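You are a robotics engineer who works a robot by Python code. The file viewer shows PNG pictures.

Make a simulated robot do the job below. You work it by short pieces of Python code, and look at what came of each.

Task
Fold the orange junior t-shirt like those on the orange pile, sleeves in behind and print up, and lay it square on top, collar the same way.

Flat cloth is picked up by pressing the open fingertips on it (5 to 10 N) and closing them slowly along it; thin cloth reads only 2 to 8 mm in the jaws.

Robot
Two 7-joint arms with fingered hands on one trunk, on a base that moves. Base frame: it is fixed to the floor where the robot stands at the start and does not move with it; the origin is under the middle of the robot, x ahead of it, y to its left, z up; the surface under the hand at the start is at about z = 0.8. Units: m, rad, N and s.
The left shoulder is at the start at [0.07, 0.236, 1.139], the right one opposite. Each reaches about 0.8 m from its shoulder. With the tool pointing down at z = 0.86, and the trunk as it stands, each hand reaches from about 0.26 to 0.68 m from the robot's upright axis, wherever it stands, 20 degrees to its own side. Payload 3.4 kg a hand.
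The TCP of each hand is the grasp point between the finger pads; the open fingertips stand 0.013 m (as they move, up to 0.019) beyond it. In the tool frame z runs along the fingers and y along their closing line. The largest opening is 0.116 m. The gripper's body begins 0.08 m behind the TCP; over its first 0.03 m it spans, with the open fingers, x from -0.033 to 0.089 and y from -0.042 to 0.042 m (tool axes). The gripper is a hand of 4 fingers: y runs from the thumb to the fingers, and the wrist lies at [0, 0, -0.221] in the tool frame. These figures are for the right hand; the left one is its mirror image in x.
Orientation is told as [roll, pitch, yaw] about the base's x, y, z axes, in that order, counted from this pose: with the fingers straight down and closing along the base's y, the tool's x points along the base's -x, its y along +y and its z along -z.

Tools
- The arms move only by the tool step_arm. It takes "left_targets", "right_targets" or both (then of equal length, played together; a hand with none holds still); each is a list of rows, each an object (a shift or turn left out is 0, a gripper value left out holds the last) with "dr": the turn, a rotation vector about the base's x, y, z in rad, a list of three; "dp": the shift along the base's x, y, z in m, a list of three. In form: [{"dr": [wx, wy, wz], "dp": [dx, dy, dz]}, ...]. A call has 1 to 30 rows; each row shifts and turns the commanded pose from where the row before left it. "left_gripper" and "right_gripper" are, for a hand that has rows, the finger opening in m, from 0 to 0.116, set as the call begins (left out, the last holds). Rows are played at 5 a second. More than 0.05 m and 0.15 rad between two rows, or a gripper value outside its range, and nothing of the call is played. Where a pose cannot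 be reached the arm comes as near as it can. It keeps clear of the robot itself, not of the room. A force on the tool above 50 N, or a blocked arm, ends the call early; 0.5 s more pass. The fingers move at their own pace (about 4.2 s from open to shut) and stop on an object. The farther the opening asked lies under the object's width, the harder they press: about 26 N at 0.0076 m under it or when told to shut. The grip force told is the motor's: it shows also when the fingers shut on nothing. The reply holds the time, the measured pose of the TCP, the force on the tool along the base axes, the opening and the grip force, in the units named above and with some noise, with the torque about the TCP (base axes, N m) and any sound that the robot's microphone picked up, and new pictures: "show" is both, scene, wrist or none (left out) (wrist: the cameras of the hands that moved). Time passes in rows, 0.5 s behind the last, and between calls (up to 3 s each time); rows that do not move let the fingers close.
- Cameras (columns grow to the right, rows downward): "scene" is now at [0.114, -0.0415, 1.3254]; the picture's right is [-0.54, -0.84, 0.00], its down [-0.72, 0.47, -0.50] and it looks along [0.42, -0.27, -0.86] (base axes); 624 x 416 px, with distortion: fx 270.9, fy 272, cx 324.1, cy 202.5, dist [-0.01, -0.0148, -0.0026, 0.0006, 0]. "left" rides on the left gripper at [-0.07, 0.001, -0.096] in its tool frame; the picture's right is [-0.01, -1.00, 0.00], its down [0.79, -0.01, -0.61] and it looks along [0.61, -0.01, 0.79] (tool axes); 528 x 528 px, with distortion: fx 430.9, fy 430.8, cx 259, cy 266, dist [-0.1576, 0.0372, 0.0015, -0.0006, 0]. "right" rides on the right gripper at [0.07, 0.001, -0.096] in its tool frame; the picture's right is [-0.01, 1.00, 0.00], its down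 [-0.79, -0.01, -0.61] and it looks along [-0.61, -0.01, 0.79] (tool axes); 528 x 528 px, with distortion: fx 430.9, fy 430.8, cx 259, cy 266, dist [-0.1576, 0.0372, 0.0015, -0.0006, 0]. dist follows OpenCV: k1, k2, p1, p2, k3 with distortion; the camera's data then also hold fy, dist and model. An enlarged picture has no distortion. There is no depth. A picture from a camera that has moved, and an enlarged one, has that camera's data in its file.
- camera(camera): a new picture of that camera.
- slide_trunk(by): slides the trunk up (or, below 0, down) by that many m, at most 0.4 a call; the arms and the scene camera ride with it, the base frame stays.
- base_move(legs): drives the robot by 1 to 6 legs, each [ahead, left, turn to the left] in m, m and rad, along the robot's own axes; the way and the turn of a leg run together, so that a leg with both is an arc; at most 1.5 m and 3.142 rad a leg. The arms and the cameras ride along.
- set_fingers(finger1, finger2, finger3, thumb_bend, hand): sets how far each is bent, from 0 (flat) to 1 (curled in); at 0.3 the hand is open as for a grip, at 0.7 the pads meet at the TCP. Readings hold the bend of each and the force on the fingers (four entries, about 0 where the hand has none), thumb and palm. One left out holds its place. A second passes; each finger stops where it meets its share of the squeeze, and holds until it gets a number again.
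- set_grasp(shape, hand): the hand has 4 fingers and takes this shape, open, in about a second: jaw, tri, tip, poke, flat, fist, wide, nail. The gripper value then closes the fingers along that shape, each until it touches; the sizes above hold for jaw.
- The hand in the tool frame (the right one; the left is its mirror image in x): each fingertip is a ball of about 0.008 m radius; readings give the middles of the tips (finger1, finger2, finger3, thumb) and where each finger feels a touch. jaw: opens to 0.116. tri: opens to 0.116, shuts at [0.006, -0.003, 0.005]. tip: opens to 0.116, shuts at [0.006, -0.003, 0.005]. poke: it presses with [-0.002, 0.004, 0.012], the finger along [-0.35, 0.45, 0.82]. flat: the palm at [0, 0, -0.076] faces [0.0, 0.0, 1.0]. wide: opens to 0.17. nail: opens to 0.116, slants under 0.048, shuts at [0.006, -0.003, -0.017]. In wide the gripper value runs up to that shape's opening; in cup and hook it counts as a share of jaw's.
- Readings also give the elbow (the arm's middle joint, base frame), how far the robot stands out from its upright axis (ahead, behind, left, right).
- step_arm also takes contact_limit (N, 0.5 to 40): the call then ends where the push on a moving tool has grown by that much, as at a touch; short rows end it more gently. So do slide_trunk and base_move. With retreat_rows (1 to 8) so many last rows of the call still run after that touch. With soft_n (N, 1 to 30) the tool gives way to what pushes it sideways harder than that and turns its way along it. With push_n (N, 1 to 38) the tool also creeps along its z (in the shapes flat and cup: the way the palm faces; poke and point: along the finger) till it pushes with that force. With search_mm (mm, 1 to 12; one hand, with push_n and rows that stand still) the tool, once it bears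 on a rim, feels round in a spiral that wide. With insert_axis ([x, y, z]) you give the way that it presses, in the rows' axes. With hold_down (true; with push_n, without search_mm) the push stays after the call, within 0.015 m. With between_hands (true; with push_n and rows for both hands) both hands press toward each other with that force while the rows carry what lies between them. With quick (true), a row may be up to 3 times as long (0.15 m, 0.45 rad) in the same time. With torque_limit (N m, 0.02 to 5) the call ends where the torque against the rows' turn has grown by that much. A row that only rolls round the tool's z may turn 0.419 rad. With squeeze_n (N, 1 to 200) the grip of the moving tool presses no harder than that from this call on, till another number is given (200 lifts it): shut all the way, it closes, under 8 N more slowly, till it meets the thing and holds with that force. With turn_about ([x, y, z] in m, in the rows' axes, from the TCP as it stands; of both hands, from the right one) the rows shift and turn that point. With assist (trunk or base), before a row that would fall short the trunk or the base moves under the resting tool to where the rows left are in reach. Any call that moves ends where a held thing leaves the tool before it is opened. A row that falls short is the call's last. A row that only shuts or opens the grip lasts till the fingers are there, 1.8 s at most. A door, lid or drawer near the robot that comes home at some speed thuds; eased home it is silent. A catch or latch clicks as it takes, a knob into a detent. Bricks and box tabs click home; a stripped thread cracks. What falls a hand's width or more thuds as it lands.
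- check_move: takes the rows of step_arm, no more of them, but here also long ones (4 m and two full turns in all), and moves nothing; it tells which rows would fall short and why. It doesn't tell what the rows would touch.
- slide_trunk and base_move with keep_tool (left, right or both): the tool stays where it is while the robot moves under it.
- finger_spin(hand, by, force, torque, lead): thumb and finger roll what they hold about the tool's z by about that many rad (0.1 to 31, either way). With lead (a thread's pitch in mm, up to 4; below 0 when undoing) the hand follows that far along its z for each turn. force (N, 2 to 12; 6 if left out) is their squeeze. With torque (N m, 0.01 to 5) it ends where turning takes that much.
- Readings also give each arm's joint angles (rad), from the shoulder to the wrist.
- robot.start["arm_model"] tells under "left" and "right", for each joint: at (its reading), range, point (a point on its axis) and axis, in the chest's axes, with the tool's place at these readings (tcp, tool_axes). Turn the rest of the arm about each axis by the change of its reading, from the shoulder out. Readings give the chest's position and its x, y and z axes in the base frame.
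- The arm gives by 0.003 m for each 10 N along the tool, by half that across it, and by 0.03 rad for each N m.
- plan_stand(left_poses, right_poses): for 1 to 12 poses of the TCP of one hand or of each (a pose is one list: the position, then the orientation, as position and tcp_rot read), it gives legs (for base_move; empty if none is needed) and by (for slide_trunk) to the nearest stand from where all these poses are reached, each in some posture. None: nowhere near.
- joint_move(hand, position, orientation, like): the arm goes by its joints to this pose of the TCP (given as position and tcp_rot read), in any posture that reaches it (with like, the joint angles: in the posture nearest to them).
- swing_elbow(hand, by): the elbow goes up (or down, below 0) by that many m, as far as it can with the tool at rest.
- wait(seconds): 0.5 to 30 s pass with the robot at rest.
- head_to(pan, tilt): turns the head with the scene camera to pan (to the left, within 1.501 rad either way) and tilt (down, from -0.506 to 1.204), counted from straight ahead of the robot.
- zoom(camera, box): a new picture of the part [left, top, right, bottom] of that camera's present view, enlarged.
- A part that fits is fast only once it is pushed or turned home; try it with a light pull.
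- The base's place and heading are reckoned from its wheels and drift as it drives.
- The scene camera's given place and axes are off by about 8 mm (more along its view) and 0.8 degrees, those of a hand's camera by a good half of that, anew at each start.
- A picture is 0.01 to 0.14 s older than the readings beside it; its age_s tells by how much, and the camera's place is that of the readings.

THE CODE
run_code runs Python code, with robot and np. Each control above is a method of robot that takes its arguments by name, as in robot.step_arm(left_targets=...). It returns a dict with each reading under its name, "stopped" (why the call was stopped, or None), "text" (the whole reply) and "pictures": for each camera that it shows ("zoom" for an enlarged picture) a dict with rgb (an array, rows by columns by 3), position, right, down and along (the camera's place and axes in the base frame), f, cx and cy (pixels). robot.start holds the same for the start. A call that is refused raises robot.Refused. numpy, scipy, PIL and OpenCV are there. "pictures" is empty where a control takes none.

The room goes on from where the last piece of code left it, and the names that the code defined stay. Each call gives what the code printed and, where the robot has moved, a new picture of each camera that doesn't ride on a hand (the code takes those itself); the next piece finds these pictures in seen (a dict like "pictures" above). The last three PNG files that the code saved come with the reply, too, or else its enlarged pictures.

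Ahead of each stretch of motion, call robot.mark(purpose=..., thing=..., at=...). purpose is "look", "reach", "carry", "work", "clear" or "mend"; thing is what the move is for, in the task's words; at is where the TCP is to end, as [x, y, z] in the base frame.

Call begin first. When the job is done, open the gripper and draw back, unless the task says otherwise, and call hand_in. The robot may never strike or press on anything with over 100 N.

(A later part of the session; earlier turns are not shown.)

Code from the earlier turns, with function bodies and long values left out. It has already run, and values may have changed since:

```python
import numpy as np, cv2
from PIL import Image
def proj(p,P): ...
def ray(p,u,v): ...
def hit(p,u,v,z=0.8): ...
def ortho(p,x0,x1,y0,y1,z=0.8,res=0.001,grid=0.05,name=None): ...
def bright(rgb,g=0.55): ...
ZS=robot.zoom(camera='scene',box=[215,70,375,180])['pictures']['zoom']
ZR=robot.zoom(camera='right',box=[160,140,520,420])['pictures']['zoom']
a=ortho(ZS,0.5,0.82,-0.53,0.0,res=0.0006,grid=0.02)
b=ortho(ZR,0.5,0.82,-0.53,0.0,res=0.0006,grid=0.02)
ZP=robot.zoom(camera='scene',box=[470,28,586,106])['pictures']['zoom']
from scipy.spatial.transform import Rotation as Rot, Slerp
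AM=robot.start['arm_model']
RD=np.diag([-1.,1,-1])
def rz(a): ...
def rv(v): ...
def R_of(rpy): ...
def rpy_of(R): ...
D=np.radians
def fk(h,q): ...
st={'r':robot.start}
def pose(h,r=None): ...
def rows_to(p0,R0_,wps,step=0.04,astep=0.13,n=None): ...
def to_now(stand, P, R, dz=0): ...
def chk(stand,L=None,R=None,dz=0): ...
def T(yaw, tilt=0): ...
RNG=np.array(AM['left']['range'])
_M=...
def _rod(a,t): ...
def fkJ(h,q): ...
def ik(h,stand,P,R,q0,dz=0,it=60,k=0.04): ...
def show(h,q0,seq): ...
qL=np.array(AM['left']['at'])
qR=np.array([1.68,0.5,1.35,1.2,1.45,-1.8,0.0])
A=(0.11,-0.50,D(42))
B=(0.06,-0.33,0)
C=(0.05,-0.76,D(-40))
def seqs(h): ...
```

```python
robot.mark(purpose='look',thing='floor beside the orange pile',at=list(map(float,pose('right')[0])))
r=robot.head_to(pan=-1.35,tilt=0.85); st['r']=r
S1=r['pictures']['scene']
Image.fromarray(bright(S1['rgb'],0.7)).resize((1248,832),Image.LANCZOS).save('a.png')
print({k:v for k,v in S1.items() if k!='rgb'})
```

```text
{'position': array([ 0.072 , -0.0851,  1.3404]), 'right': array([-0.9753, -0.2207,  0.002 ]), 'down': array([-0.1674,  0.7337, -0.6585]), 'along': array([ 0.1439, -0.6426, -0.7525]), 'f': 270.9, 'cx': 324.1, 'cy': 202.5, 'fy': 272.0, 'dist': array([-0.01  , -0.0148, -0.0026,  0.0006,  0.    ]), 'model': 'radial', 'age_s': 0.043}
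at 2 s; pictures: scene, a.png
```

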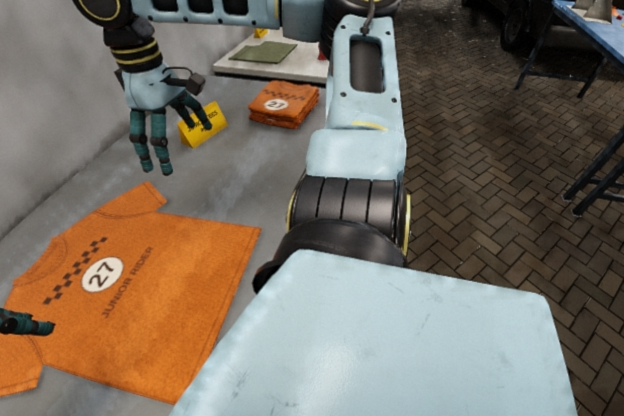

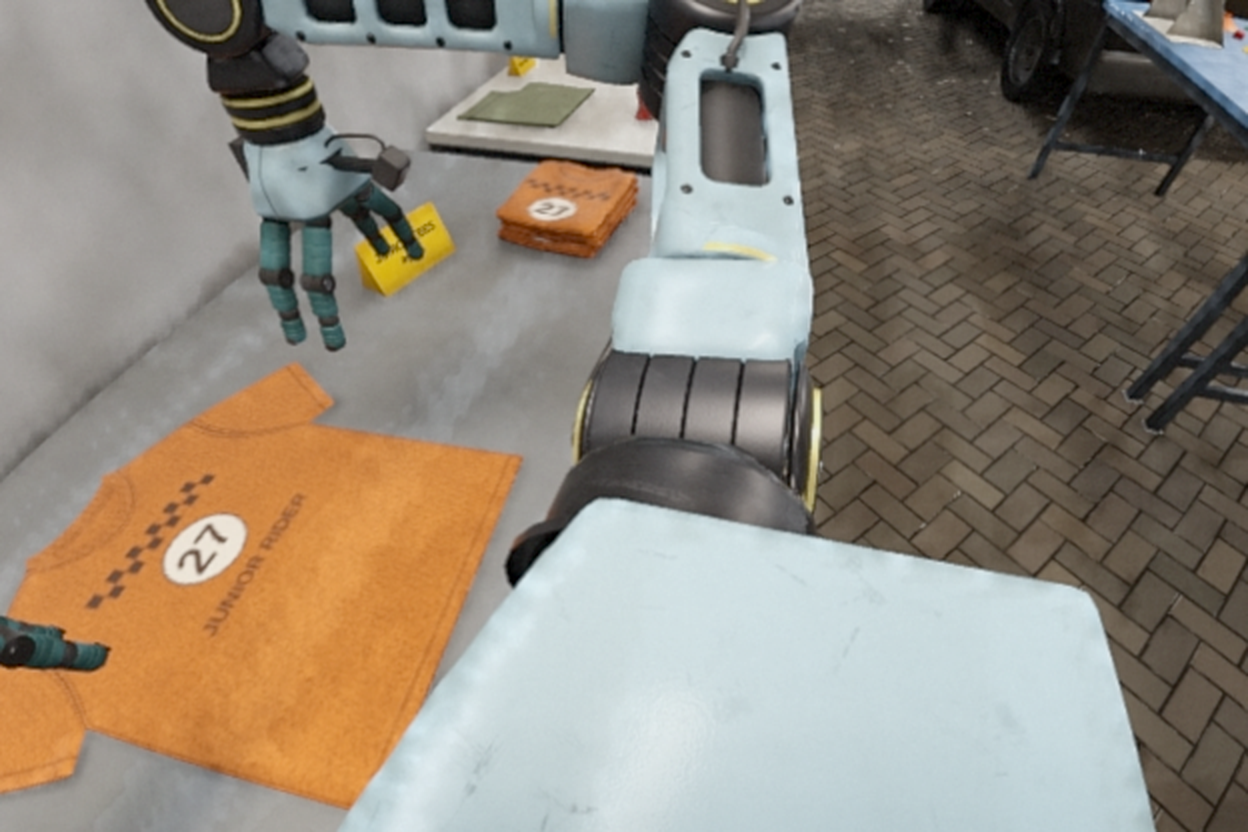

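```python
A=(0.11,-0.50,D(42))
Pn,Rn=to_now(A,[0.715,-0.325,0.98],T(3))
q1,e,m,pt=ik('right',A,[0.715,-0.325,0.98],T(3),[1.51,0.73,-1.37,1.26,1.48,-1.71,-0.37])
print(Pn,rpy_of(Rn),np.round(q1,2),e,m.min())
q0=np.array(st['r']['right_joint angles'])
for s in np.linspace(0,1,7):
    p,R,J,pt=fkJ('right',q0+(q1-q0)*s); print(np.round(p+[0,0,1.139],3),np.round(np.degrees(rpy_of(R))),np.round(pt[3],2))
def leg_to(goal):
    x,y,h=st['r']['robot x, y, heading']; th=goal[2]-h
    d=(rz(-h)@[goal[0]-x,goal[1]-y,0])[:2]
    if abs(th)>1e-4:
        V=np.array([[np.sin(th),-(1-np.cos(th))],[1-np.cos(th),np.sin(th)]])/th; d=np.linalg.solve(V,d)
    return [float(d[0]),float(d[1]),float(th)]
print(leg_to(A))
# is that stand free? ask for poses that need it
r=robot.plan_stand(left_poses=[[0.325,-0.345,0.81,0,0,0.05],[0.34,-0.03,1.1,0,0,0]],right_poses=[[0.72,-0.325,0.81,0,0,0.05]]); print(r['legs'],r['by'])
r=robot.plan_stand(left_poses=[[0.49,-1.09,1.1,0,0,0],[0.5,-0.86,0.87,0,0,0]],right_poses=[[0.355,-1.09,1.1,0,0,0],[0.365,-0.86,0.87,0,0,0]]); print(r['legs'],r['by'])
```

```text
[ 0.56407497 -0.27050683  0.98      ] [ 0.          0.         -0.67967841] [ 1.75  0.74 -1.67  1.27  1.7  -1.64 -0.36] 2.0575406423118072e-16 0.37153042504895417
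[ 0.399 -0.414  1.052] [-0. -0. -0.] [ 0.11 -0.49  0.1 ]
[ 0.397 -0.449  1.017] [ 10.   1. -18.] [ 0.09 -0.51  0.04]
[ 0.414 -0.438  0.971] [ 18.   7. -28.] [ 0.1  -0.51 -0.01]
[ 0.447 -0.392  0.938] [ 21.  13. -32.] [ 0.14 -0.5  -0.04]
[ 0.487 -0.333  0.927] [ 18.  16. -33.] [ 0.2  -0.47 -0.04]
[ 0.524 -0.286  0.94 ] [ 10.  12. -35.] [ 0.25 -0.44 -0.02]
[ 0.561 -0.269  0.98 ] [ -0.   0. -39.] [ 0.29 -0.4   0.04]
[-0.07707348036520205, -0.5222496880923033, 0.7320382858376184]
[[0.15, -0.3, 0.0], [0.0, 0.0, 0.524]] 0.1
[[0.15, -0.825, 0.0], [0.0, 0.0, -0.524]] 0.1
at 2 s; pictures: scene
```

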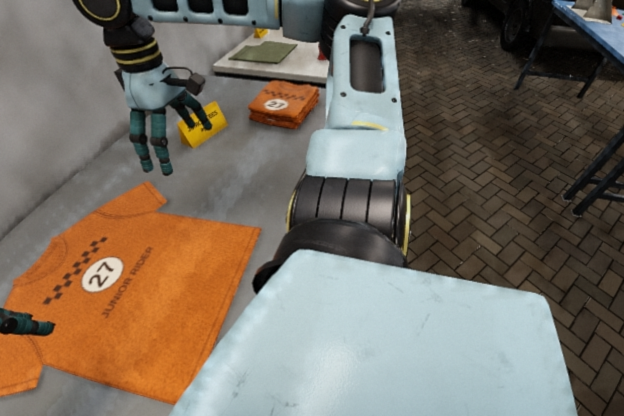

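```python
def brief(r):
    st['r']=r
    print('t',r['clock'],'stop',r['stopped'],'base',r['robot x, y, heading'],'chest z',r['chest position'][2])
    for h in('left','right'):
        print(' ',h[0],r[h+'_position'],np.round(np.degrees(r[h+'_tcp_rot']),1),'F',r[h+'_force'],'w',r[h+'_width'],'g',r[h+'_grasp_force'],'q',np.round(r[h+'_joint angles'],2))
    return r
robot.mark(purpose='reach',thing='orange junior t-shirt',at=[0.715,-0.325,0.98])
brief(robot.joint_move(hand='right',position=Pn.tolist(),orientation=rpy_of(Rn).tolist(),like=q1.tolist()))
brief(robot.head_to(pan=-0.2,tilt=0.98))
r=brief(robot.base_move(legs=[leg_to(A)])); print(r['text'][-300:])
```

```text
t 5.3 stop None base [-0.0029, 0.0037, 0.001] chest z 1.1381
  l [0.4105, -0.0331, 1.027] [0.1 0.1 0. ] F [0.1, -0.3, -0.2] w 0.1159 g 0.0 q [ 1.68  0.18 -1.35  1.59 -1.45  1.81 -0.13]
  r [0.5642, -0.2713, 0.9795] [  0.1   0.3 -38.8] F [-0.3, -0.1, -0.2] w 0.1159 g 0.1 q [ 1.72  0.75 -1.6   1.29  1.66 -1.67 -0.35]
t 7.1 stop None base [-0.0029, 0.0037, 0.001] chest z 1.1381
  l [0.4105, -0.033, 1.027] [0.1 0.1 0. ] F [0.1, -0.2, 0.0] w 0.1159 g 0.0 q [ 1.68  0.18 -1.35  1.59 -1.45  1.81 -0.13]
  r [0.564, -0.2707, 0.9796] [  0.1   0.3 -38.8] F [-0.1, -0.1, 0.1] w 0.1159 g 0.1 q [ 1.72  0.75 -1.6   1.29  1.66 -1.67 -0.35]
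t 10.1 stop None base [0.1095, -0.4966, 0.737] chest z 1.1381
  l [0.4353, -0.2474, 1.0271] [ 0.1  0.1 42.2] F [0.2, 0.2, 0.0] w 0.1159 g 0.1 q [ 1.68  0.18 -1.35  1.6  -1.45  1.81 -0.13]
  r [0.7086, -0.3201, 0.9798] [0.1 0.3 3.4] F [0.2, -0.6, -0.3] w 0.1159 g 0.1 q [ 1.72  0.74 -1.6   1.29  1.66 -1.67 -0.35]
.602, 1.171]
trunk travel left (down, up): [-0.645, 0.295]
robot x, y, heading: [0.1095, -0.4966, 0.737]
stands out: [0.63, 0.26, 0.32, 0.47]
chest position: [0.1136, -0.4986, 1.1381]
chest axes: [[0.7405, 0.672, -0.0028], [-0.672, 0.7405, 0.0025], [0.0038, 0.0, 1.0]]
head pan, tilt: [-0.201, 0.977]
at 10 s; pictures: scene
```

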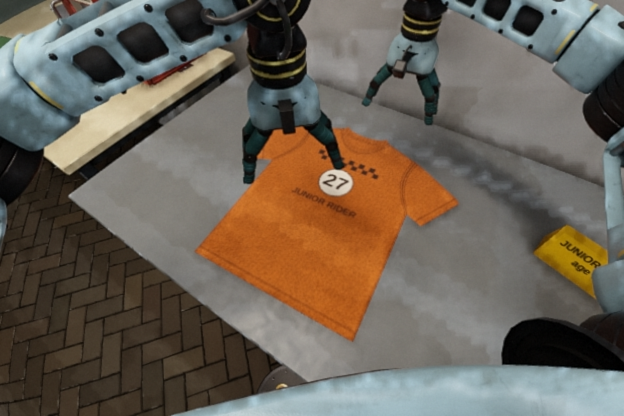

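```python
def cam(n): return robot.camera(camera=n)['pictures'][n]
def zoom(n,b): return robot.zoom(camera=n,box=b)['pictures']['zoom']
S=zoom('scene',[150,110,500,350]); Rc=cam('right'); Lc=cam('left')
a=ortho(S,0.18,0.85,-0.56,0.1,res=0.001); b=ortho(Rc,0.18,0.85,-0.56,0.1,res=0.001); c=ortho(Lc,0.18,0.85,-0.56,0.1,res=0.001)
Image.fromarray(np.hstack([a,b])).save('a.png'); Image.fromarray(c).save('b.png')
Image.fromarray(np.hstack([Lc['rgb'],Rc['rgb']])).save('h.png')
def chk2(L=None,R=None):
    kw={}
    for h,w in(('left',L),('right',R)):
        if w: kw[h+'_targets']=rows_to(*pose(h),w,n=[1]*len(w))
    t=robot.check_move(**kw)['text']; return '\n'.join(l for l in t.split('\n') if 'fingertips at' not in l)
print(chk2(L=[([0.335,-0.345,0.9],T(3)),([0.33,-0.345,0.81],T(3)),([0.33,-0.2,1.0],T(-10,20)),([0.34,-0.03,1.19],T(-42,40))],
      R=[([0.72,-0.325,0.9],T(3)),([0.72,-0.325,0.81],T(3)),([0.72,-0.27,1.0],T(-10,20)),([0.63,-0.29,1.19],T(-42,40))]))
```

```text
every row is in reach
at 10 s; pictures: scene, a.png, b.png, h.png
```

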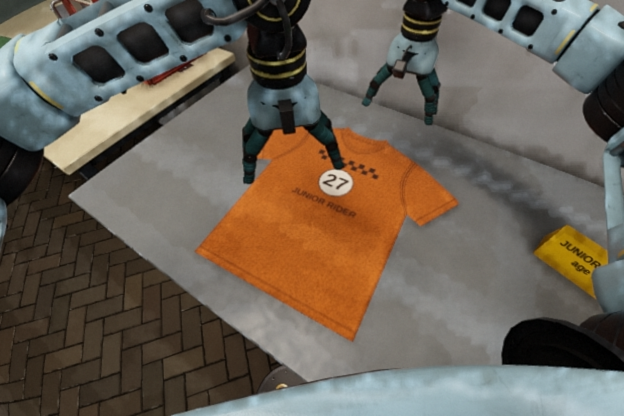

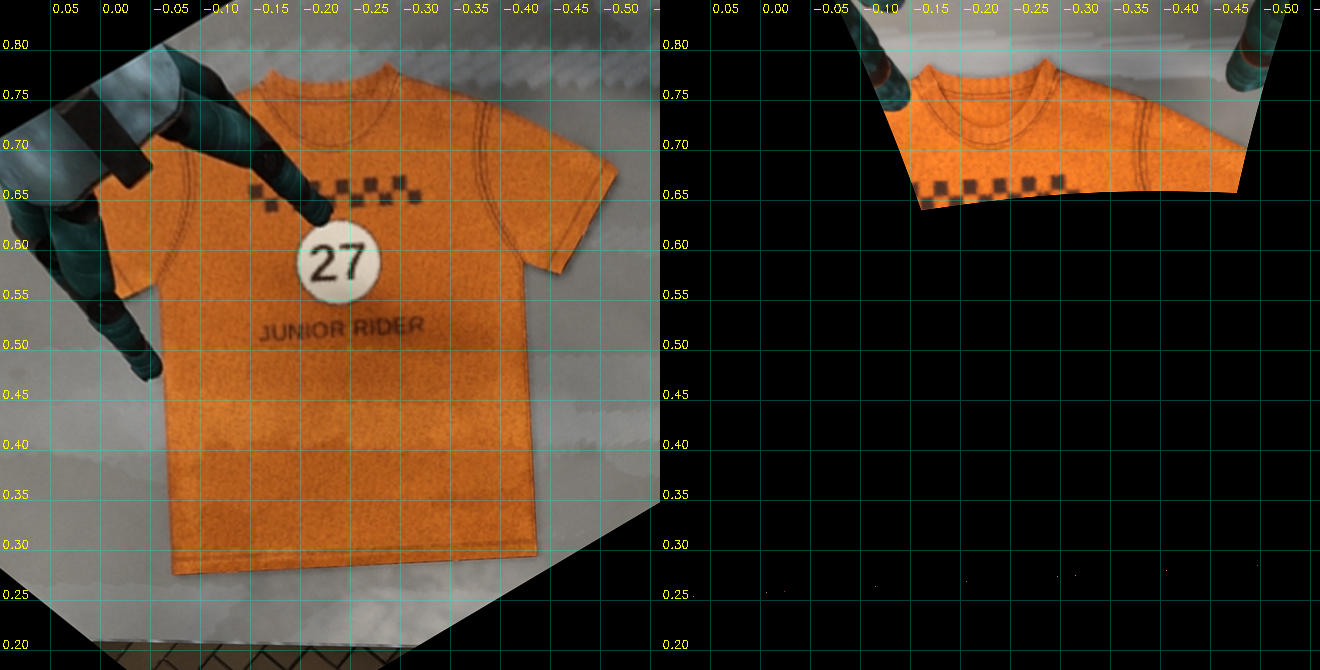

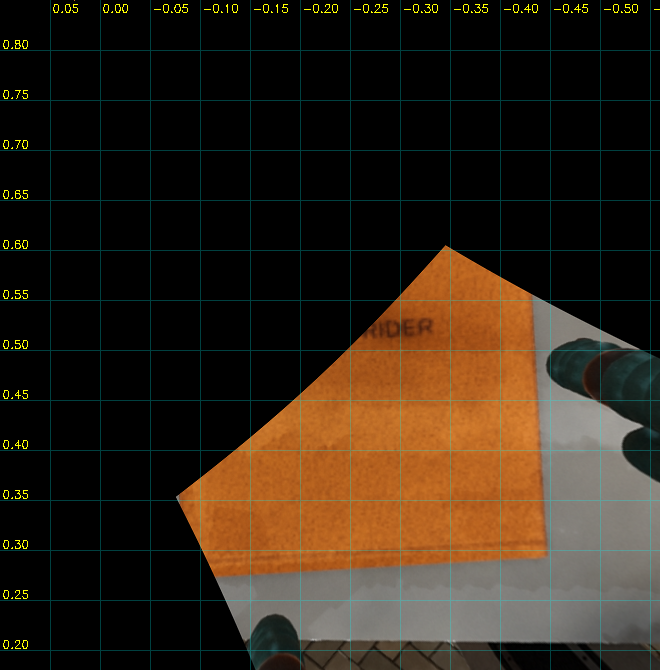

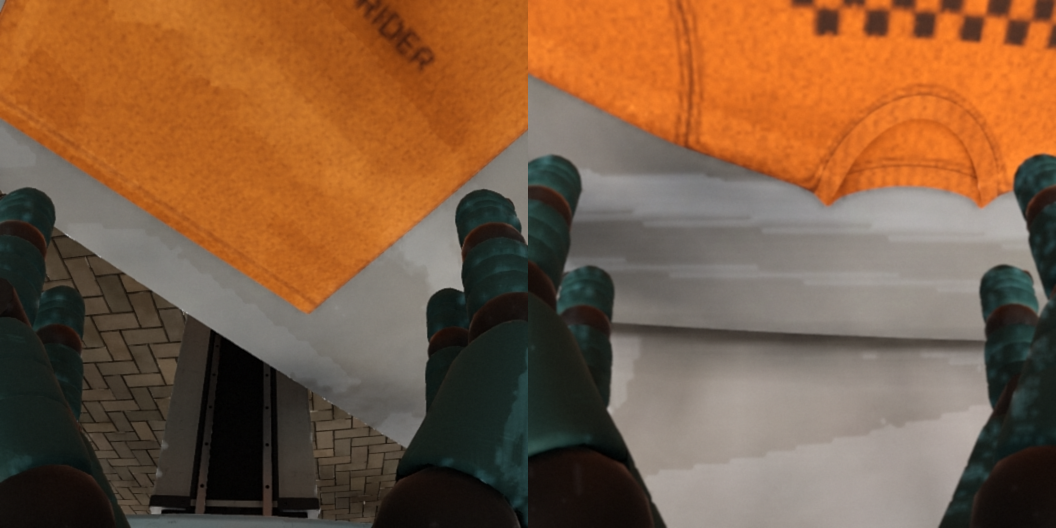

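```python
def smooth_rows(p0,R0_,wps,n):
    return rows_to(p0,R0_,wps,n=n)
def move(L=None,R=None,step=0.035,astep=0.12,hold=0,n=None,**kw):
    ws={h:w for h,w in(('left',L),('right',R)) if w}
    K=len(next(iter(ws.values())))
    if n is None:
        n=[1]*K
        for h,w in ws.items():
            p,R_=cmd.get(h) or pose(h)
            for i,(P,RR) in enumerate(w):
                n[i]=max(n[i],int(np.ceil(max(np.linalg.norm(np.array(P)-p)/step,np.linalg.norm(Rot.from_matrix(RR@R_.T).as_rotvec())/astep)))); p,R_=np.array(P),RR
    for h,w in ws.items():
        kw[h+'_targets']=rows_to(*(cmd.get(h) or pose(h)),w,n=n)+[{'dp':[0,0,0]}]*hold
    return brief(robot.step_arm(**kw))
cmd={}
PR=np.array([0.722,-0.3315,0.0]); PL=np.array([0.321,-0.3545,0.0]); Z=np.array([0,0,1.])
robot.mark(purpose='reach',thing='orange junior t-shirt, right fold line',at=(PR+0.82*Z).tolist())
r=move(L=[(PL+[0.02,0.02,0.91],T(10)),(PL+0.85*Z,T(3.3))],R=[(PR+0.91*Z,T(3.3)),(PR+0.85*Z,T(3.3))],left_gripper=0.07,right_gripper=0.07,show='wrist')
print(r['left_fingertips'],r['right_fingertips'])
Lc,Rc=r['pictures']['left'],r['pictures']['right']
Image.fromarray(np.hstack([Lc['rgb'],Rc['rgb']])).save('h.png')
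a=ortho(Lc,0.22,0.42,-0.48,-0.24,res=0.0005,grid=0.02); b=ortho(Rc,0.63,0.83,-0.44,-0.20,res=0.0005,grid=0.02)
Image.fromarray(np.hstack([a,b])).save('a.png')
```

```text
t 12.1 stop None base [0.1092, -0.4963, 0.737] chest z 1.1379
  l [0.3199, -0.3538, 0.8505] [-0.1 -0.2  3.3] F [0.0, 0.5, 0.2] w 0.0698 g 0.0 q [ 1.46  0.18 -1.72  2.13 -1.76  1.48 -0.28]
  r [0.7219, -0.3317, 0.8499] [0.1 0.3 3.4] F [0.0, -0.4, -0.4] w 0.0701 g 0.0 q [ 1.51  0.77 -1.68  1.26  1.58 -1.41 -0.4 ]
[[-0.0189, 0.0425, 0.006], [0.0188, 0.0428, 0.0045], [0.0189, -0.043, 0.0053], [-0.0185, -0.0433, 0.0044]] [[0.0193, 0.0438, 0.0045], [-0.0186, 0.0434, 0.0056], [-0.0187, -0.0432, 0.0047], [0.019, -0.0428, 0.0051]]
at 12 s; pictures: scene, h.png, a.png
```

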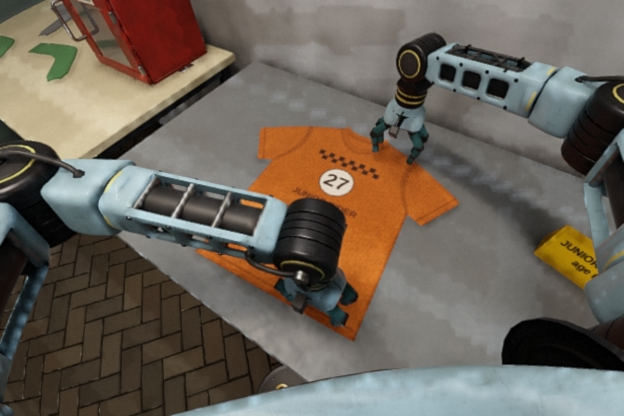

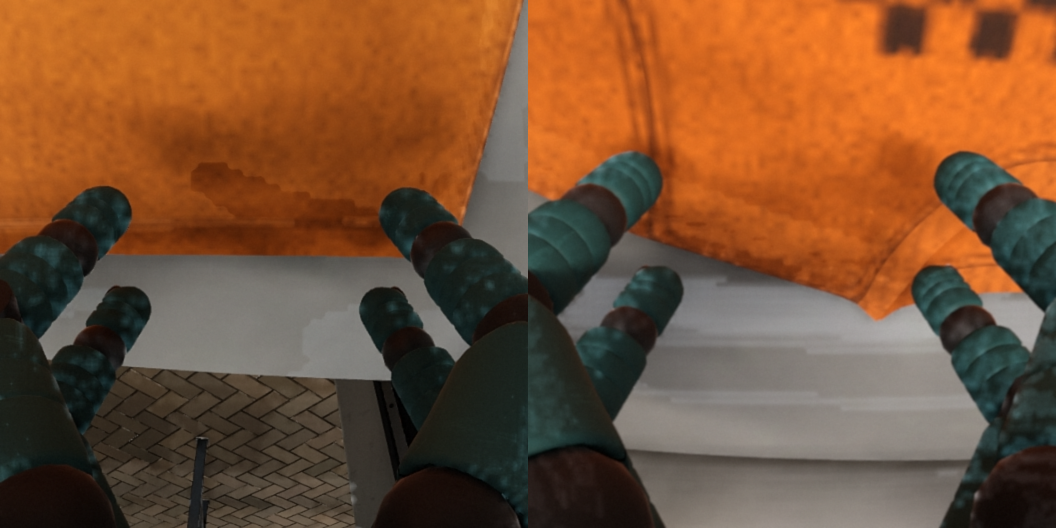

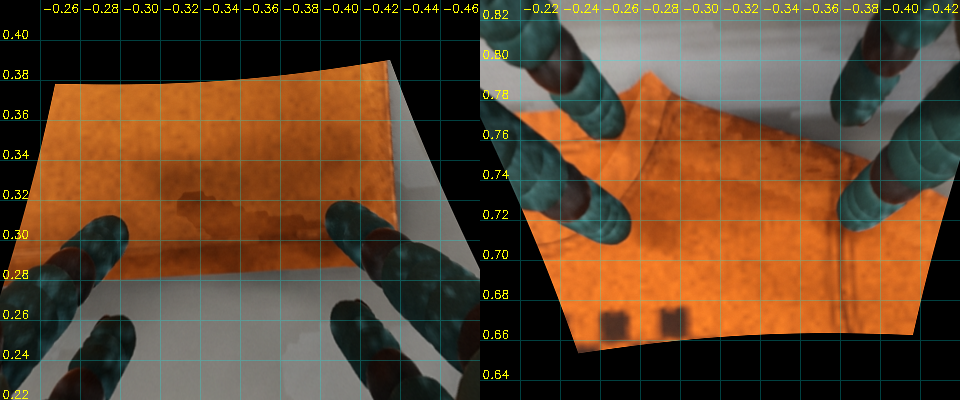

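```python
r=move(L=[(PL+0.826*Z,T(3.3))],R=[(PR+0.826*Z,T(3.3))],n=[2],contact_limit=6)
still=lambda k:[{'dp':[0,0,0]}]*k
r=brief(robot.step_arm(left_targets=still(6),right_targets=still(6),push_n=7,show='wrist'))
print(r['text'][:600]); print(r['left_finger forces'],r['right_finger forces'])
def hp(r=None,name='h.png'):
    global Lc,Rc
    Lc,Rc=cam('left'),cam('right'); Image.fromarray(np.hstack([Lc['rgb'],Rc['rgb']])).save(name)
hp()
```

```text
t 14.1 stop None base [0.1092, -0.4963, 0.737] chest z 1.1378
  l [0.3209, -0.3544, 0.8256] [0.4 0.2 3.4] F [0.0, -0.3, -0.1] w 0.0698 g 0.0 q [ 1.43  0.16 -1.78  2.1  -1.81  1.45 -0.28]
  r [0.7222, -0.3314, 0.8257] [-0.1 -0.3  3.4] F [-0.6, -0.1, -0.1] w 0.0701 g 0.0 q [ 1.46  0.75 -1.69  1.24  1.55 -1.36 -0.4 ]
t 16.0 stop None base [0.1092, -0.4963, 0.737] chest z 1.138
  l [0.3201, -0.3546, 0.8151] [0.2 0.2 3.4] F [1.1, 0.2, 3.2] w 0.0698 g 0.1 q [ 1.41  0.16 -1.8   2.08 -1.84  1.44 -0.28]
  r [0.7224, -0.3307, 0.8144] [ 0.  -0.3  3.4] F [0.5, 0.1, 6.6] w 0.0698 g 0.1 q [ 1.44  0.74 -1.69  1.22  1.54 -1.34 -0.41]
clock: 16.0
left_position: [0.3201, -0.3546, 0.8151]
left_tcp_rot: [0.003, 0.004, 0.059]
left_force: [1.1, 0.2, 3.2]
left_mean force: [0.34, 0.14, 0.91]
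left_torque: [-0.14, 0.06, 0.03]
left_width: 0.0698
left_grasp_force: 0.1
left_shape: jaw
left_bend: [0.46, 0.46, 0.46, 0.46]
left_finger forces: [0.0, 0.1, 0.0, 0.0, 0.1, 0.0]
left_fingertips: [[-0.0189, 0.0425, 0.006], [0.0188, 0.0428, 0.0045], [0.0189, -0.043, 0.0053], [-0.0185, -0.0433, 0.0044]]
left_joint angles: [1.408, 0.157, -1.803, 2.084, -1.84, 1.435, -0.284]
left_elbow: [0.192, -0.084, 1.087]
right_position: [0.7224, -0.3307, 0.8144
[0.0, 0.1, 0.0, 0.0, 0.1, 0.0] [0.0, 0.0, 0.0, 0.0, 0.0, 0.0]
at 17 s; pictures: scene, h.png
```

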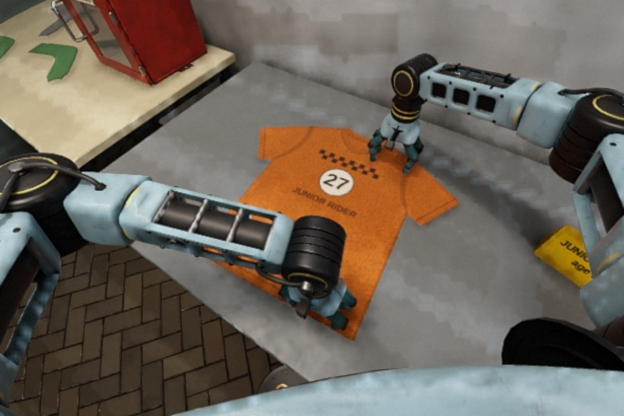

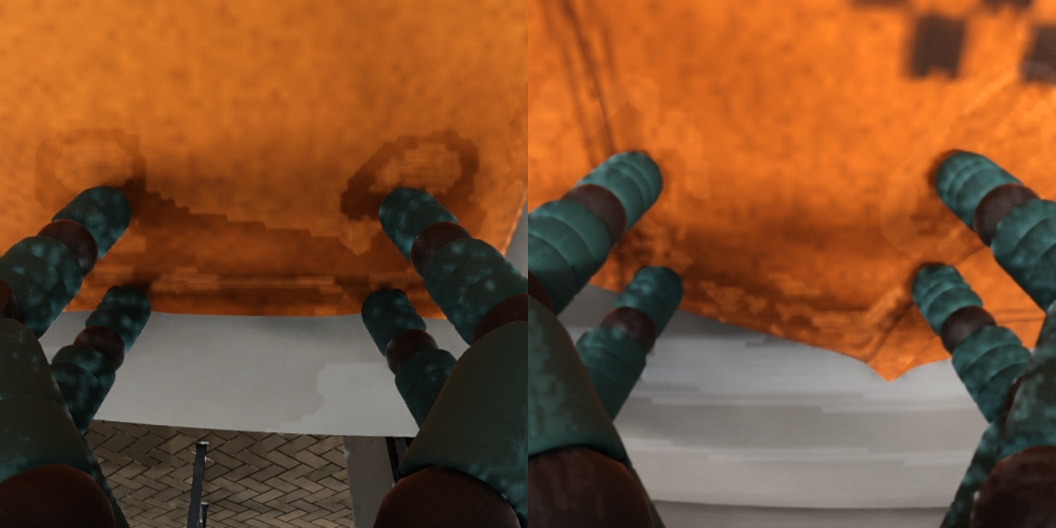

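```python
robot.mark(purpose='work',thing='orange junior t-shirt, pinch right fold line',at=(PR+0.814*Z).tolist())
r=brief(robot.step_arm(left_targets=still(1),right_targets=still(1),push_n=7))
r=brief(robot.step_arm(left_targets=still(14),right_targets=still(14),push_n=7,left_gripper=0.0,right_gripper=0.0))
print(r['left_finger forces'],r['right_finger forces'],r['left_fingertips'],r['right_fingertips'])
hp()
Image.fromarray(zoom('scene',[220,90,480,350])['rgb']).save('a.png')
```

```text
t 17.1 stop None base [0.1092, -0.4962, 0.737] chest z 1.1379
  l [0.3202, -0.355, 0.8148] [0.2 0.2 3.4] F [0.7, 0.5, 4.2] w 0.0698 g 0.1 q [ 1.41  0.16 -1.8   2.08 -1.84  1.44 -0.28]
  r [0.7224, -0.3305, 0.8145] [ 0.  -0.3  3.4] F [0.6, -0.1, 7.6] w 0.0698 g 0.1 q [ 1.44  0.74 -1.69  1.22  1.54 -1.34 -0.41]
t 24.2 stop None base [0.1092, -0.4962, 0.737] chest z 1.1379
  l [0.3201, -0.3546, 0.813] [ 0.4 -0.1  3.3] F [1.6, -0.6, 6.2] w 0.0071 g 25.7 q [ 1.41  0.16 -1.81  2.08 -1.85  1.43 -0.28]
  r [0.7216, -0.3301, 0.814] [ 0.1 -0.6  3.5] F [-1.0, -0.1, 7.9] w 0.0 g 26.1 q [ 1.44  0.74 -1.68  1.22  1.53 -1.34 -0.4 ]
[0.0, 0.0, 0.1, 0.0, 0.1, 0.1] [0.0, 0.0, 0.0, 0.0, 0.1, 0.0] [[-0.0197, 0.0213, 0.0031], [0.0185, 0.0112, 0.0005], [0.019, -0.0088, 0.0002], [-0.0176, 0.0036, 0.0024]] [[0.0181, 0.0216, 0.0034], [-0.019, 0.0075, 0.0045], [-0.0188, -0.0076, 0.0026], [0.0176, 0.0048, 0.0023]]
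at 24 s; pictures: scene, h.png, a.png
```

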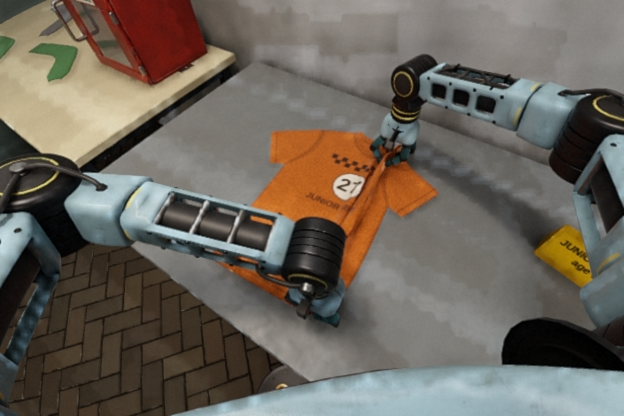

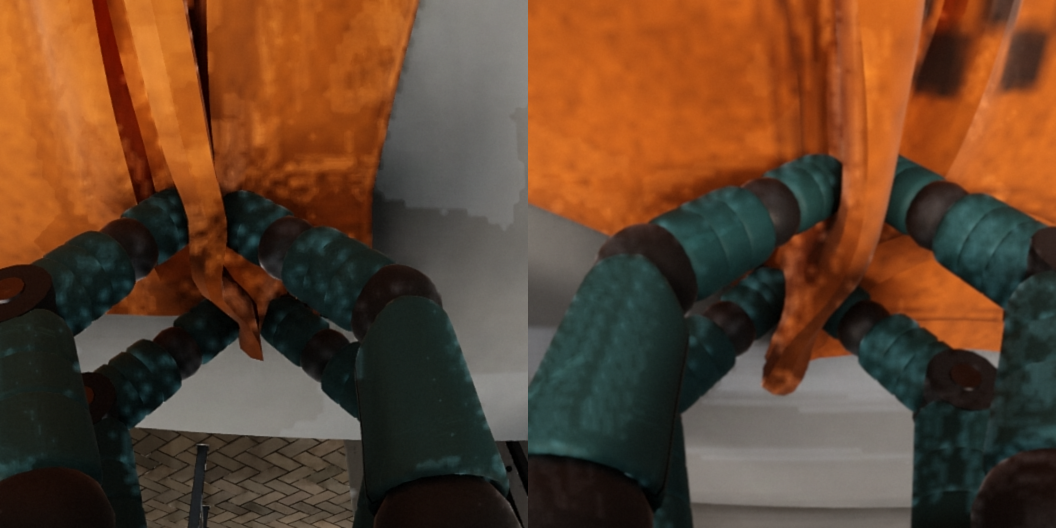

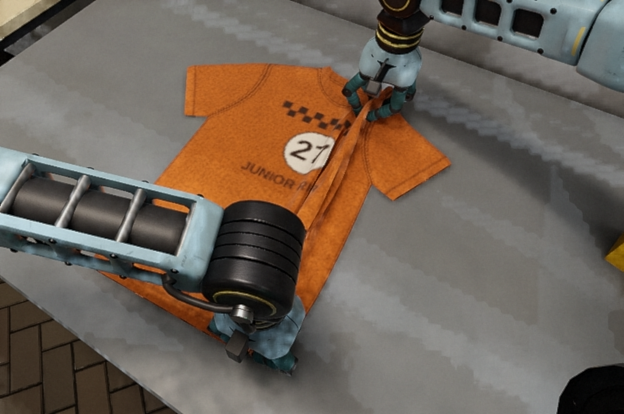

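```python
SEP=float(np.linalg.norm(PR-PL))
def pair(c,ang,tilt=0,sep=None):
    # ang: direction from left hand to right hand (deg); returns left and right pose
    u=np.array([np.cos(D(ang)),np.sin(D(ang)),0]); s=(sep or SEP)/2; c=np.array(c,float)
    return (c-s*u,T(ang,tilt)),(c+s*u,T(ang,tilt))
def move2(seq,**kw):
    ps=[pair(*s) for s in seq]; return move(L=[p[0] for p in ps],R=[p[1] for p in ps],**kw)
c0=(PR+PL)/2
robot.mark(purpose='work',thing='orange junior t-shirt, fold right side in behind',at=[0.71,-0.28,0.97])
r=move2([(c0+[0,0.005,0.84],3.3,0),(c0+[0,0.04,0.90],1,5),(c0+[0,0.08,0.97],-5,12)],step=0.02)
hp()
Image.fromarray(zoom('scene',[150,20,520,350])['rgb']).save('a.png')
```

```text
t 26.9 stop None base [0.1092, -0.4963, 0.737] chest z 1.14
  l [0.3214, -0.2455, 0.9669] [11.5  0.4 -4.7] F [0.4, 0.0, -0.7] w 0.0065 g 25.7 q [ 1.72  0.4  -1.53  2.18 -1.52  1.74 -0.61]
  r [0.7228, -0.2817, 0.9663] [11.5  0.2 -5.1] F [-0.6, 0.1, -0.9] w 0.0 g 25.9 q [ 1.62  0.76 -1.51  1.27  1.62 -1.48 -0.23]
at 28 s; pictures: scene, h.png, a.png
```

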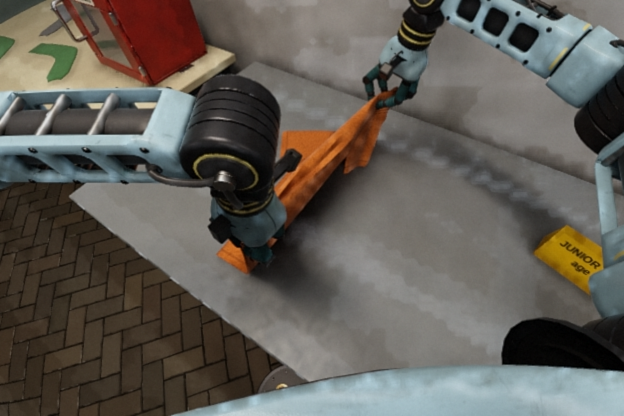

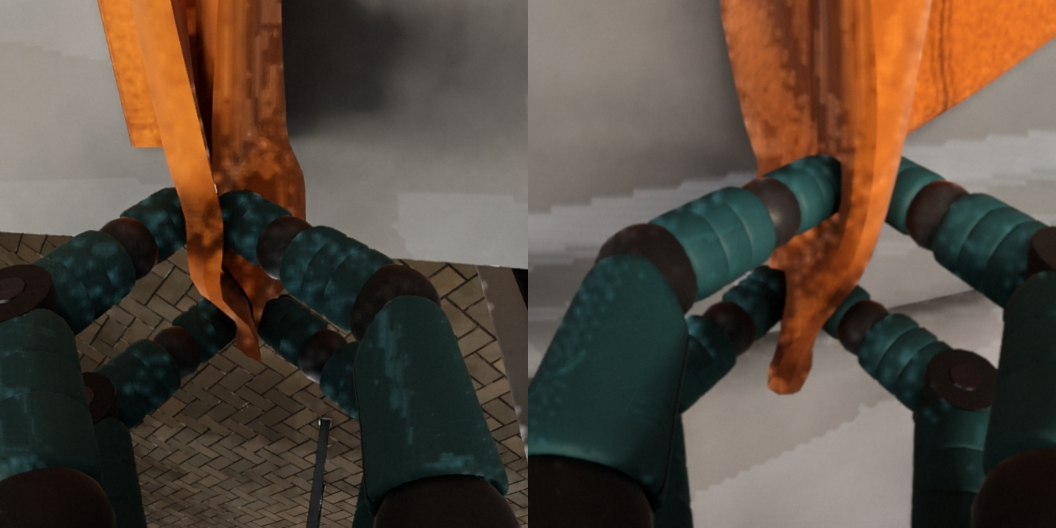

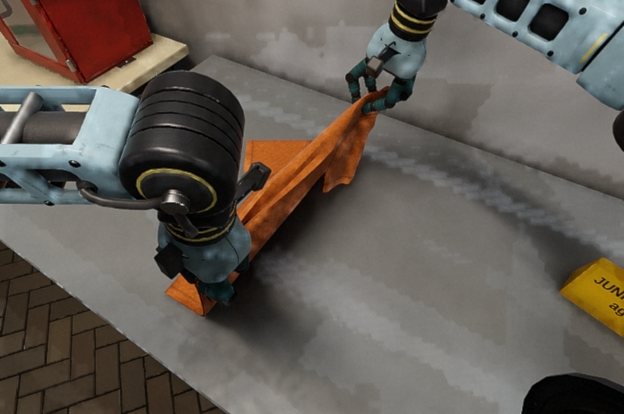

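```python
bx,by,bh=r['robot x, y, heading']
fw=np.array([np.cos(bh),np.sin(bh),0])
ctop=np.array([bx,by,1.185])+0.735*fw; atop=np.degrees(bh)-90
seq=[([0.535,-0.19,1.06],-18,23),([0.58,-0.10,1.145],-34,36),(ctop,atop,47)]
ps=[pair(*s) for s in seq]
print(ctop,chk2(L=[p[0] for p in ps],R=[p[1] for p in ps]))
B=(0.05,-0.32,0.0); lg=leg_to(B); print(lg)
x,y,h=bx,by,bh; mx=0
for i in range(50):
    x,y=np.array([x,y])+(rz(h+lg[2]/100)@[lg[0]/50,lg[1]/50,0])[:2]; h+=lg[2]/50
    mx=max(mx,x+(rz(h)@[0.735,-0.2,0])[0])
print(mx,x,y,h)
ps=[pair([0.785,-0.32,1.185],-90,47),pair([0.785,-0.32,1.15],-90,47),pair([0.62,-0.32,0.99],-90,38),pair([0.44,-0.32,0.825],-90,25)]
print(chk(B,L=[p[0] for p in ps],R=[p[1] for p in ps])[:400])
```

```text
[ 0.65345875 -0.00232894  1.185     ] every row is in reach
[0.008470760007510666, 0.19006195296749767, -0.737]
0.8208764968492532 0.04999946406985701 -0.3199984039783078 7.598088824778415e-16
every row is in reach
left fingertips at the last pose, as now bent (base frame): [[0.291, -0.085, 0.832], [0.258, -0.064, 0.829], [0.245, -0.076, 0.823], [0.279, -0.097, 0.826]]
right fingertips at the last pose, as now bent (base frame): [[0.535, -0.355, 0.831], [0.551, -0.392, 0.824], [0.541, -0.401, 0.819], [0.525, -0.366, 0.825]]
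at 28 s; pictures: scene
```

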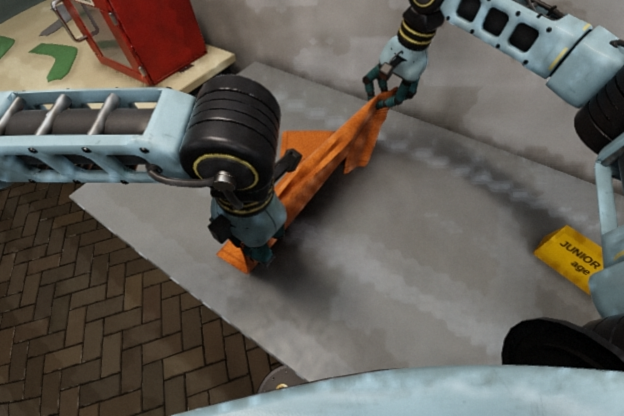

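```python
print(robot.camera(camera='scene').keys())
ps=pair(c0+[0,0.08,0.968],-5,12); cmd={'left':ps[0],'right':ps[1]}
robot.mark(purpose='work',thing='orange junior t-shirt, fold right side in behind',at=[0.785,-0.52,1.185])
r=move2(seq,step=0.025,astep=0.08,hold=1); cmd={}
hp()
Image.fromarray(cam('scene')['rgb']).resize((1248,832),Image.LANCZOS).save('a.png')
```

```text
dict_keys(['stopped', 'text', 'taken', 'pictures'])
t 33.9 stop None base [0.1092, -0.4963, 0.737] chest z 1.1382
  l [0.5184, 0.1469, 1.1832] [ 46.7   0.2 -47.6] F [-0.8, 0.7, 2.4] w 0.0059 g 25.9 q [ 1.93  0.44 -1.53  0.95 -1.83  1.21 -2.59]
  r [0.7898, -0.1511, 1.1823] [ 46.6   0.2 -47.7] F [1.2, 1.8, -3.7] w 0.0 g 25.5 q [ 1.9   0.43 -1.48  0.94  1.27 -1.23  0.54]
at 35 s; pictures: scene, h.png, a.png
```

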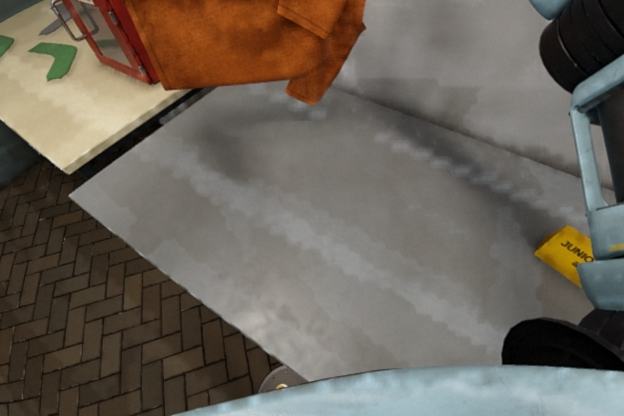

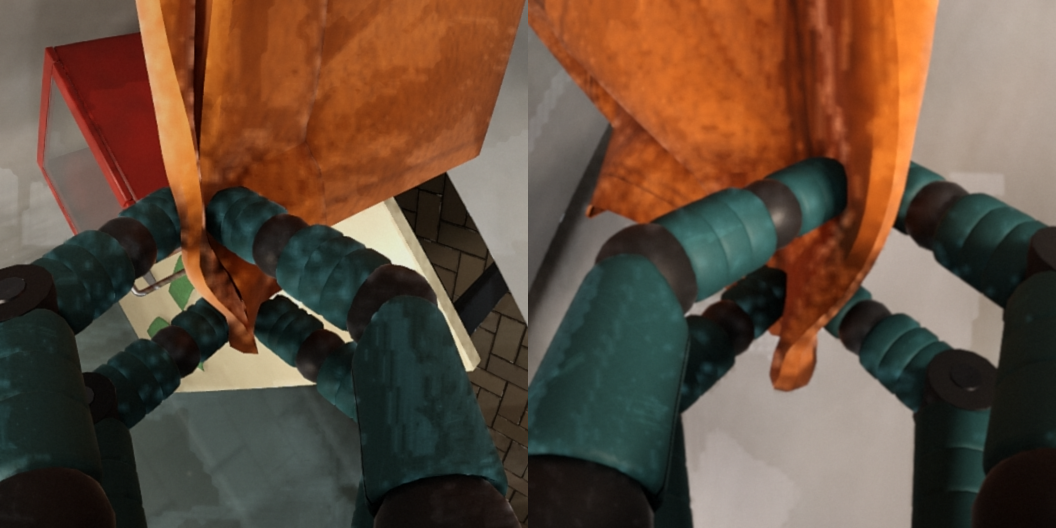

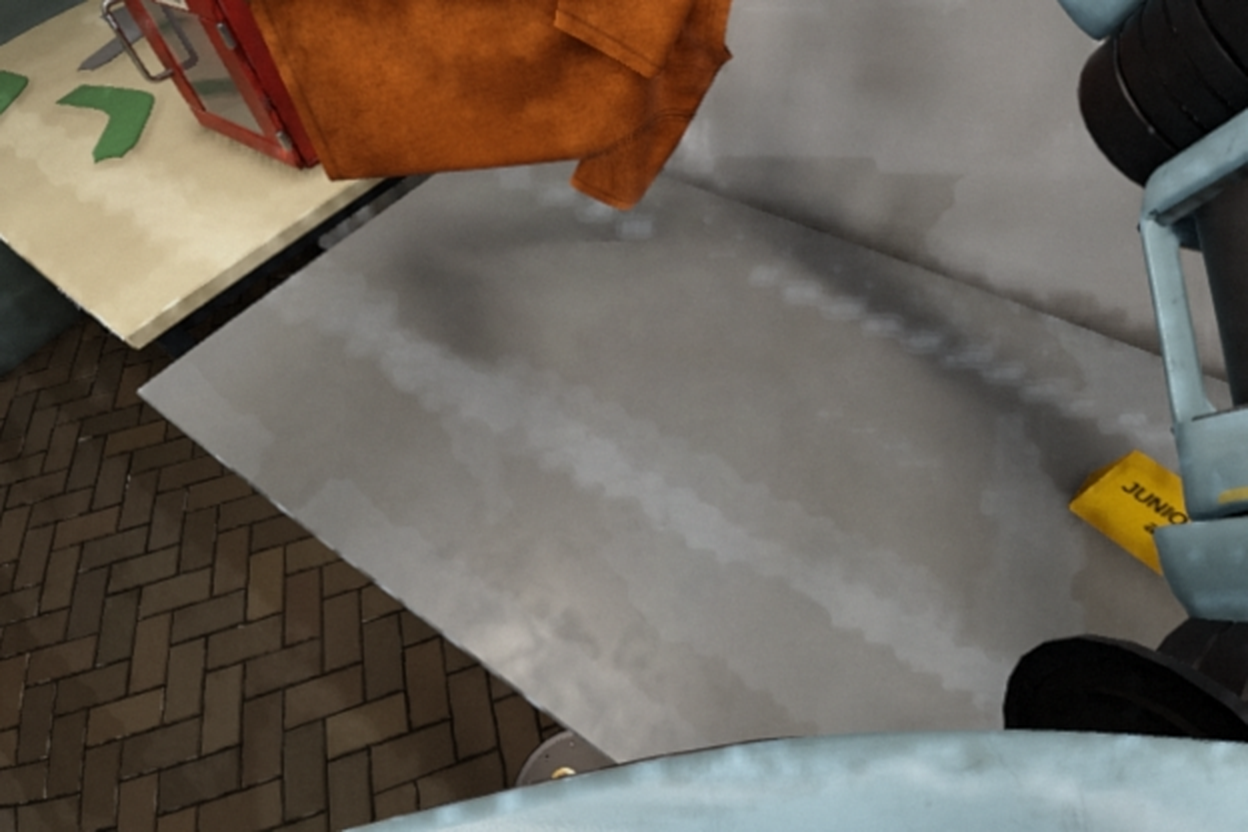

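```python
robot.mark(purpose='carry',thing='orange junior t-shirt',at=[0.785,-0.52,1.185])
r=brief(robot.base_move(legs=[leg_to(B)]))
r=brief(robot.head_to(pan=0.0,tilt=0.8))
S=r['pictures']['scene']
Image.fromarray(zoom('scene',[120,0,520,300])['rgb']).resize((1248,832),Image.LANCZOS).save('a.png')
```

```text
t 37.0 stop None base [0.052, -0.3196, -0.004] chest z 1.1382
  l [0.7899, -0.1278, 1.1839] [ 46.8   0.2 -90.3] F [0.0, 0.9, 2.2] w 0.0056 g 26.0 q [ 1.93  0.44 -1.53  0.95 -1.83  1.21 -2.58]
  r [0.7874, -0.5305, 1.1825] [ 46.6   0.2 -90.4] F [1.8, 1.1, -3.9] w 0.0 g 26.1 q [ 1.9   0.43 -1.48  0.94  1.27 -1.23  0.54]
t 38.8 stop None base [0.052, -0.3195, -0.004] chest z 1.1382
  l [0.7903, -0.127, 1.1834] [ 46.7   0.2 -90.3] F [0.4, 0.9, 2.2] w 0.0056 g 26.1 q [ 1.93  0.44 -1.53  0.95 -1.83  1.21 -2.58]
  r [0.7878, -0.5295, 1.1823] [ 46.6   0.2 -90.4] F [1.8, 1.3, -3.7] w 0.0 g 25.9 q [ 1.9   0.43 -1.48  0.94  1.27 -1.23  0.54]
at 40 s; pictures: scene, a.png
```

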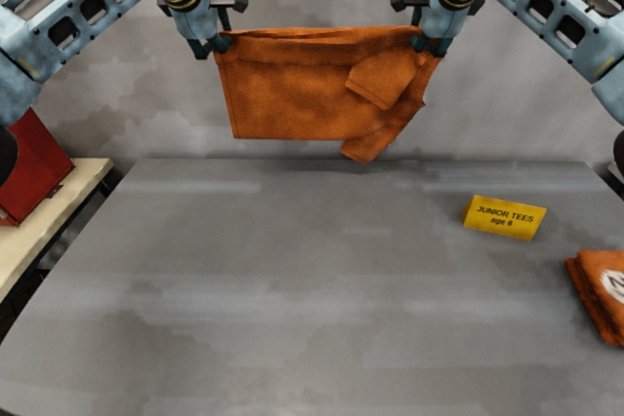

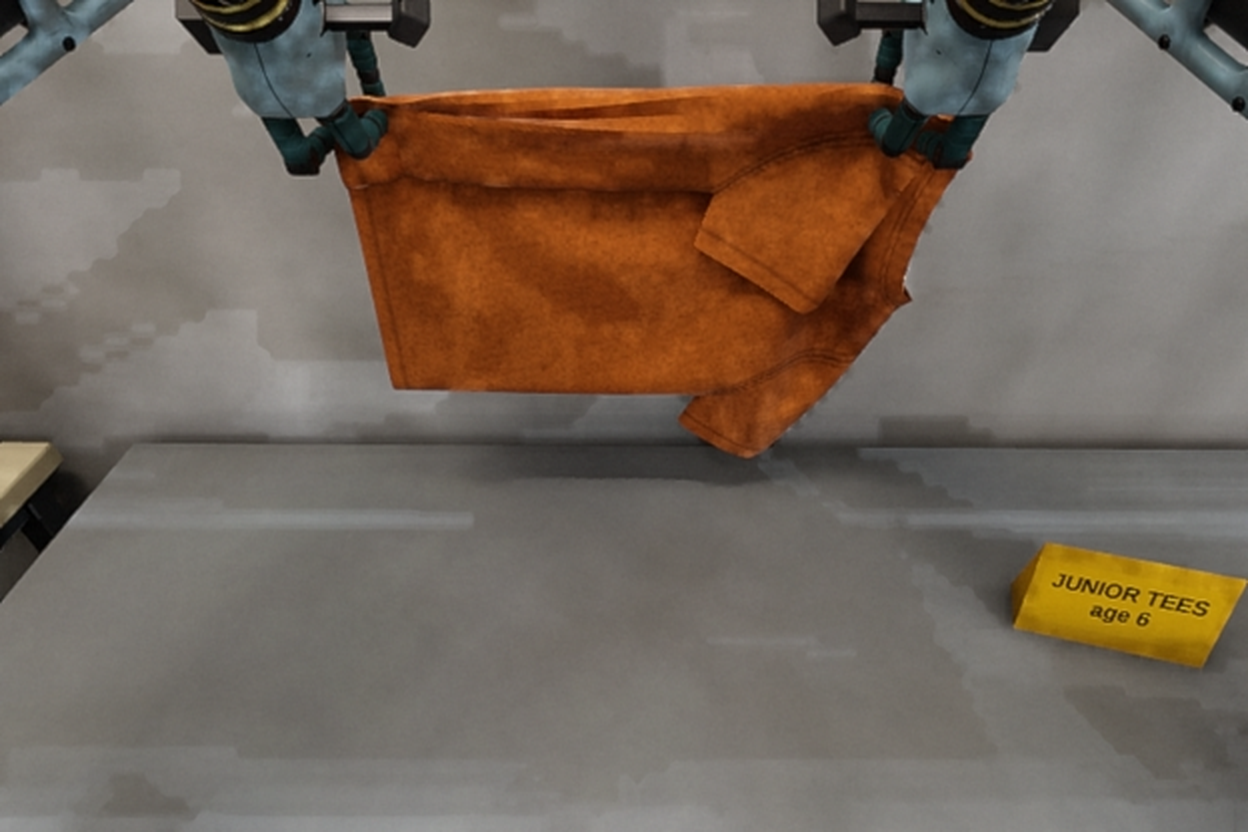

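```python
def hitx(p,u,v,x):
    r_=ray(p,u,v); return p['position']+r_*(x-p['position'][0])/r_[0]
ZS=zoom('scene',[120,0,520,300])
for n,(u,v) in dict(Ltip=(750,457),Ltip2=(680,420),hemL=(395,388),side=(600,392),Rtip=(805,313),Rtip2=(696,243),flap_hem=(350,187),flap_mid=(600,190),crest=(640,92),col=(908,295)).items():
    print(n,np.round(hitx(ZS,u/2,v/2,0.795),3))
Image.fromarray(zoom('scene',[200,0,460,120])['rgb']).resize((1248,832),Image.LANCZOS).save('a.png')
```

```text
Ltip [ 0.795 -0.447  0.874]
Ltip2 [ 0.795 -0.373  0.921]
hemL [ 0.795 -0.101  0.959]
side [ 0.795 -0.295  0.953]
Rtip [ 0.795 -0.478  1.033]
Rtip2 [ 0.795 -0.378  1.094]
flap_hem [ 0.795 -0.109  1.138]
flap_mid [ 0.795 -0.302  1.135]
crest [ 0.795 -0.332  1.201]
col [ 0.795 -0.564  1.049]
at 40 s; pictures: a.png
```

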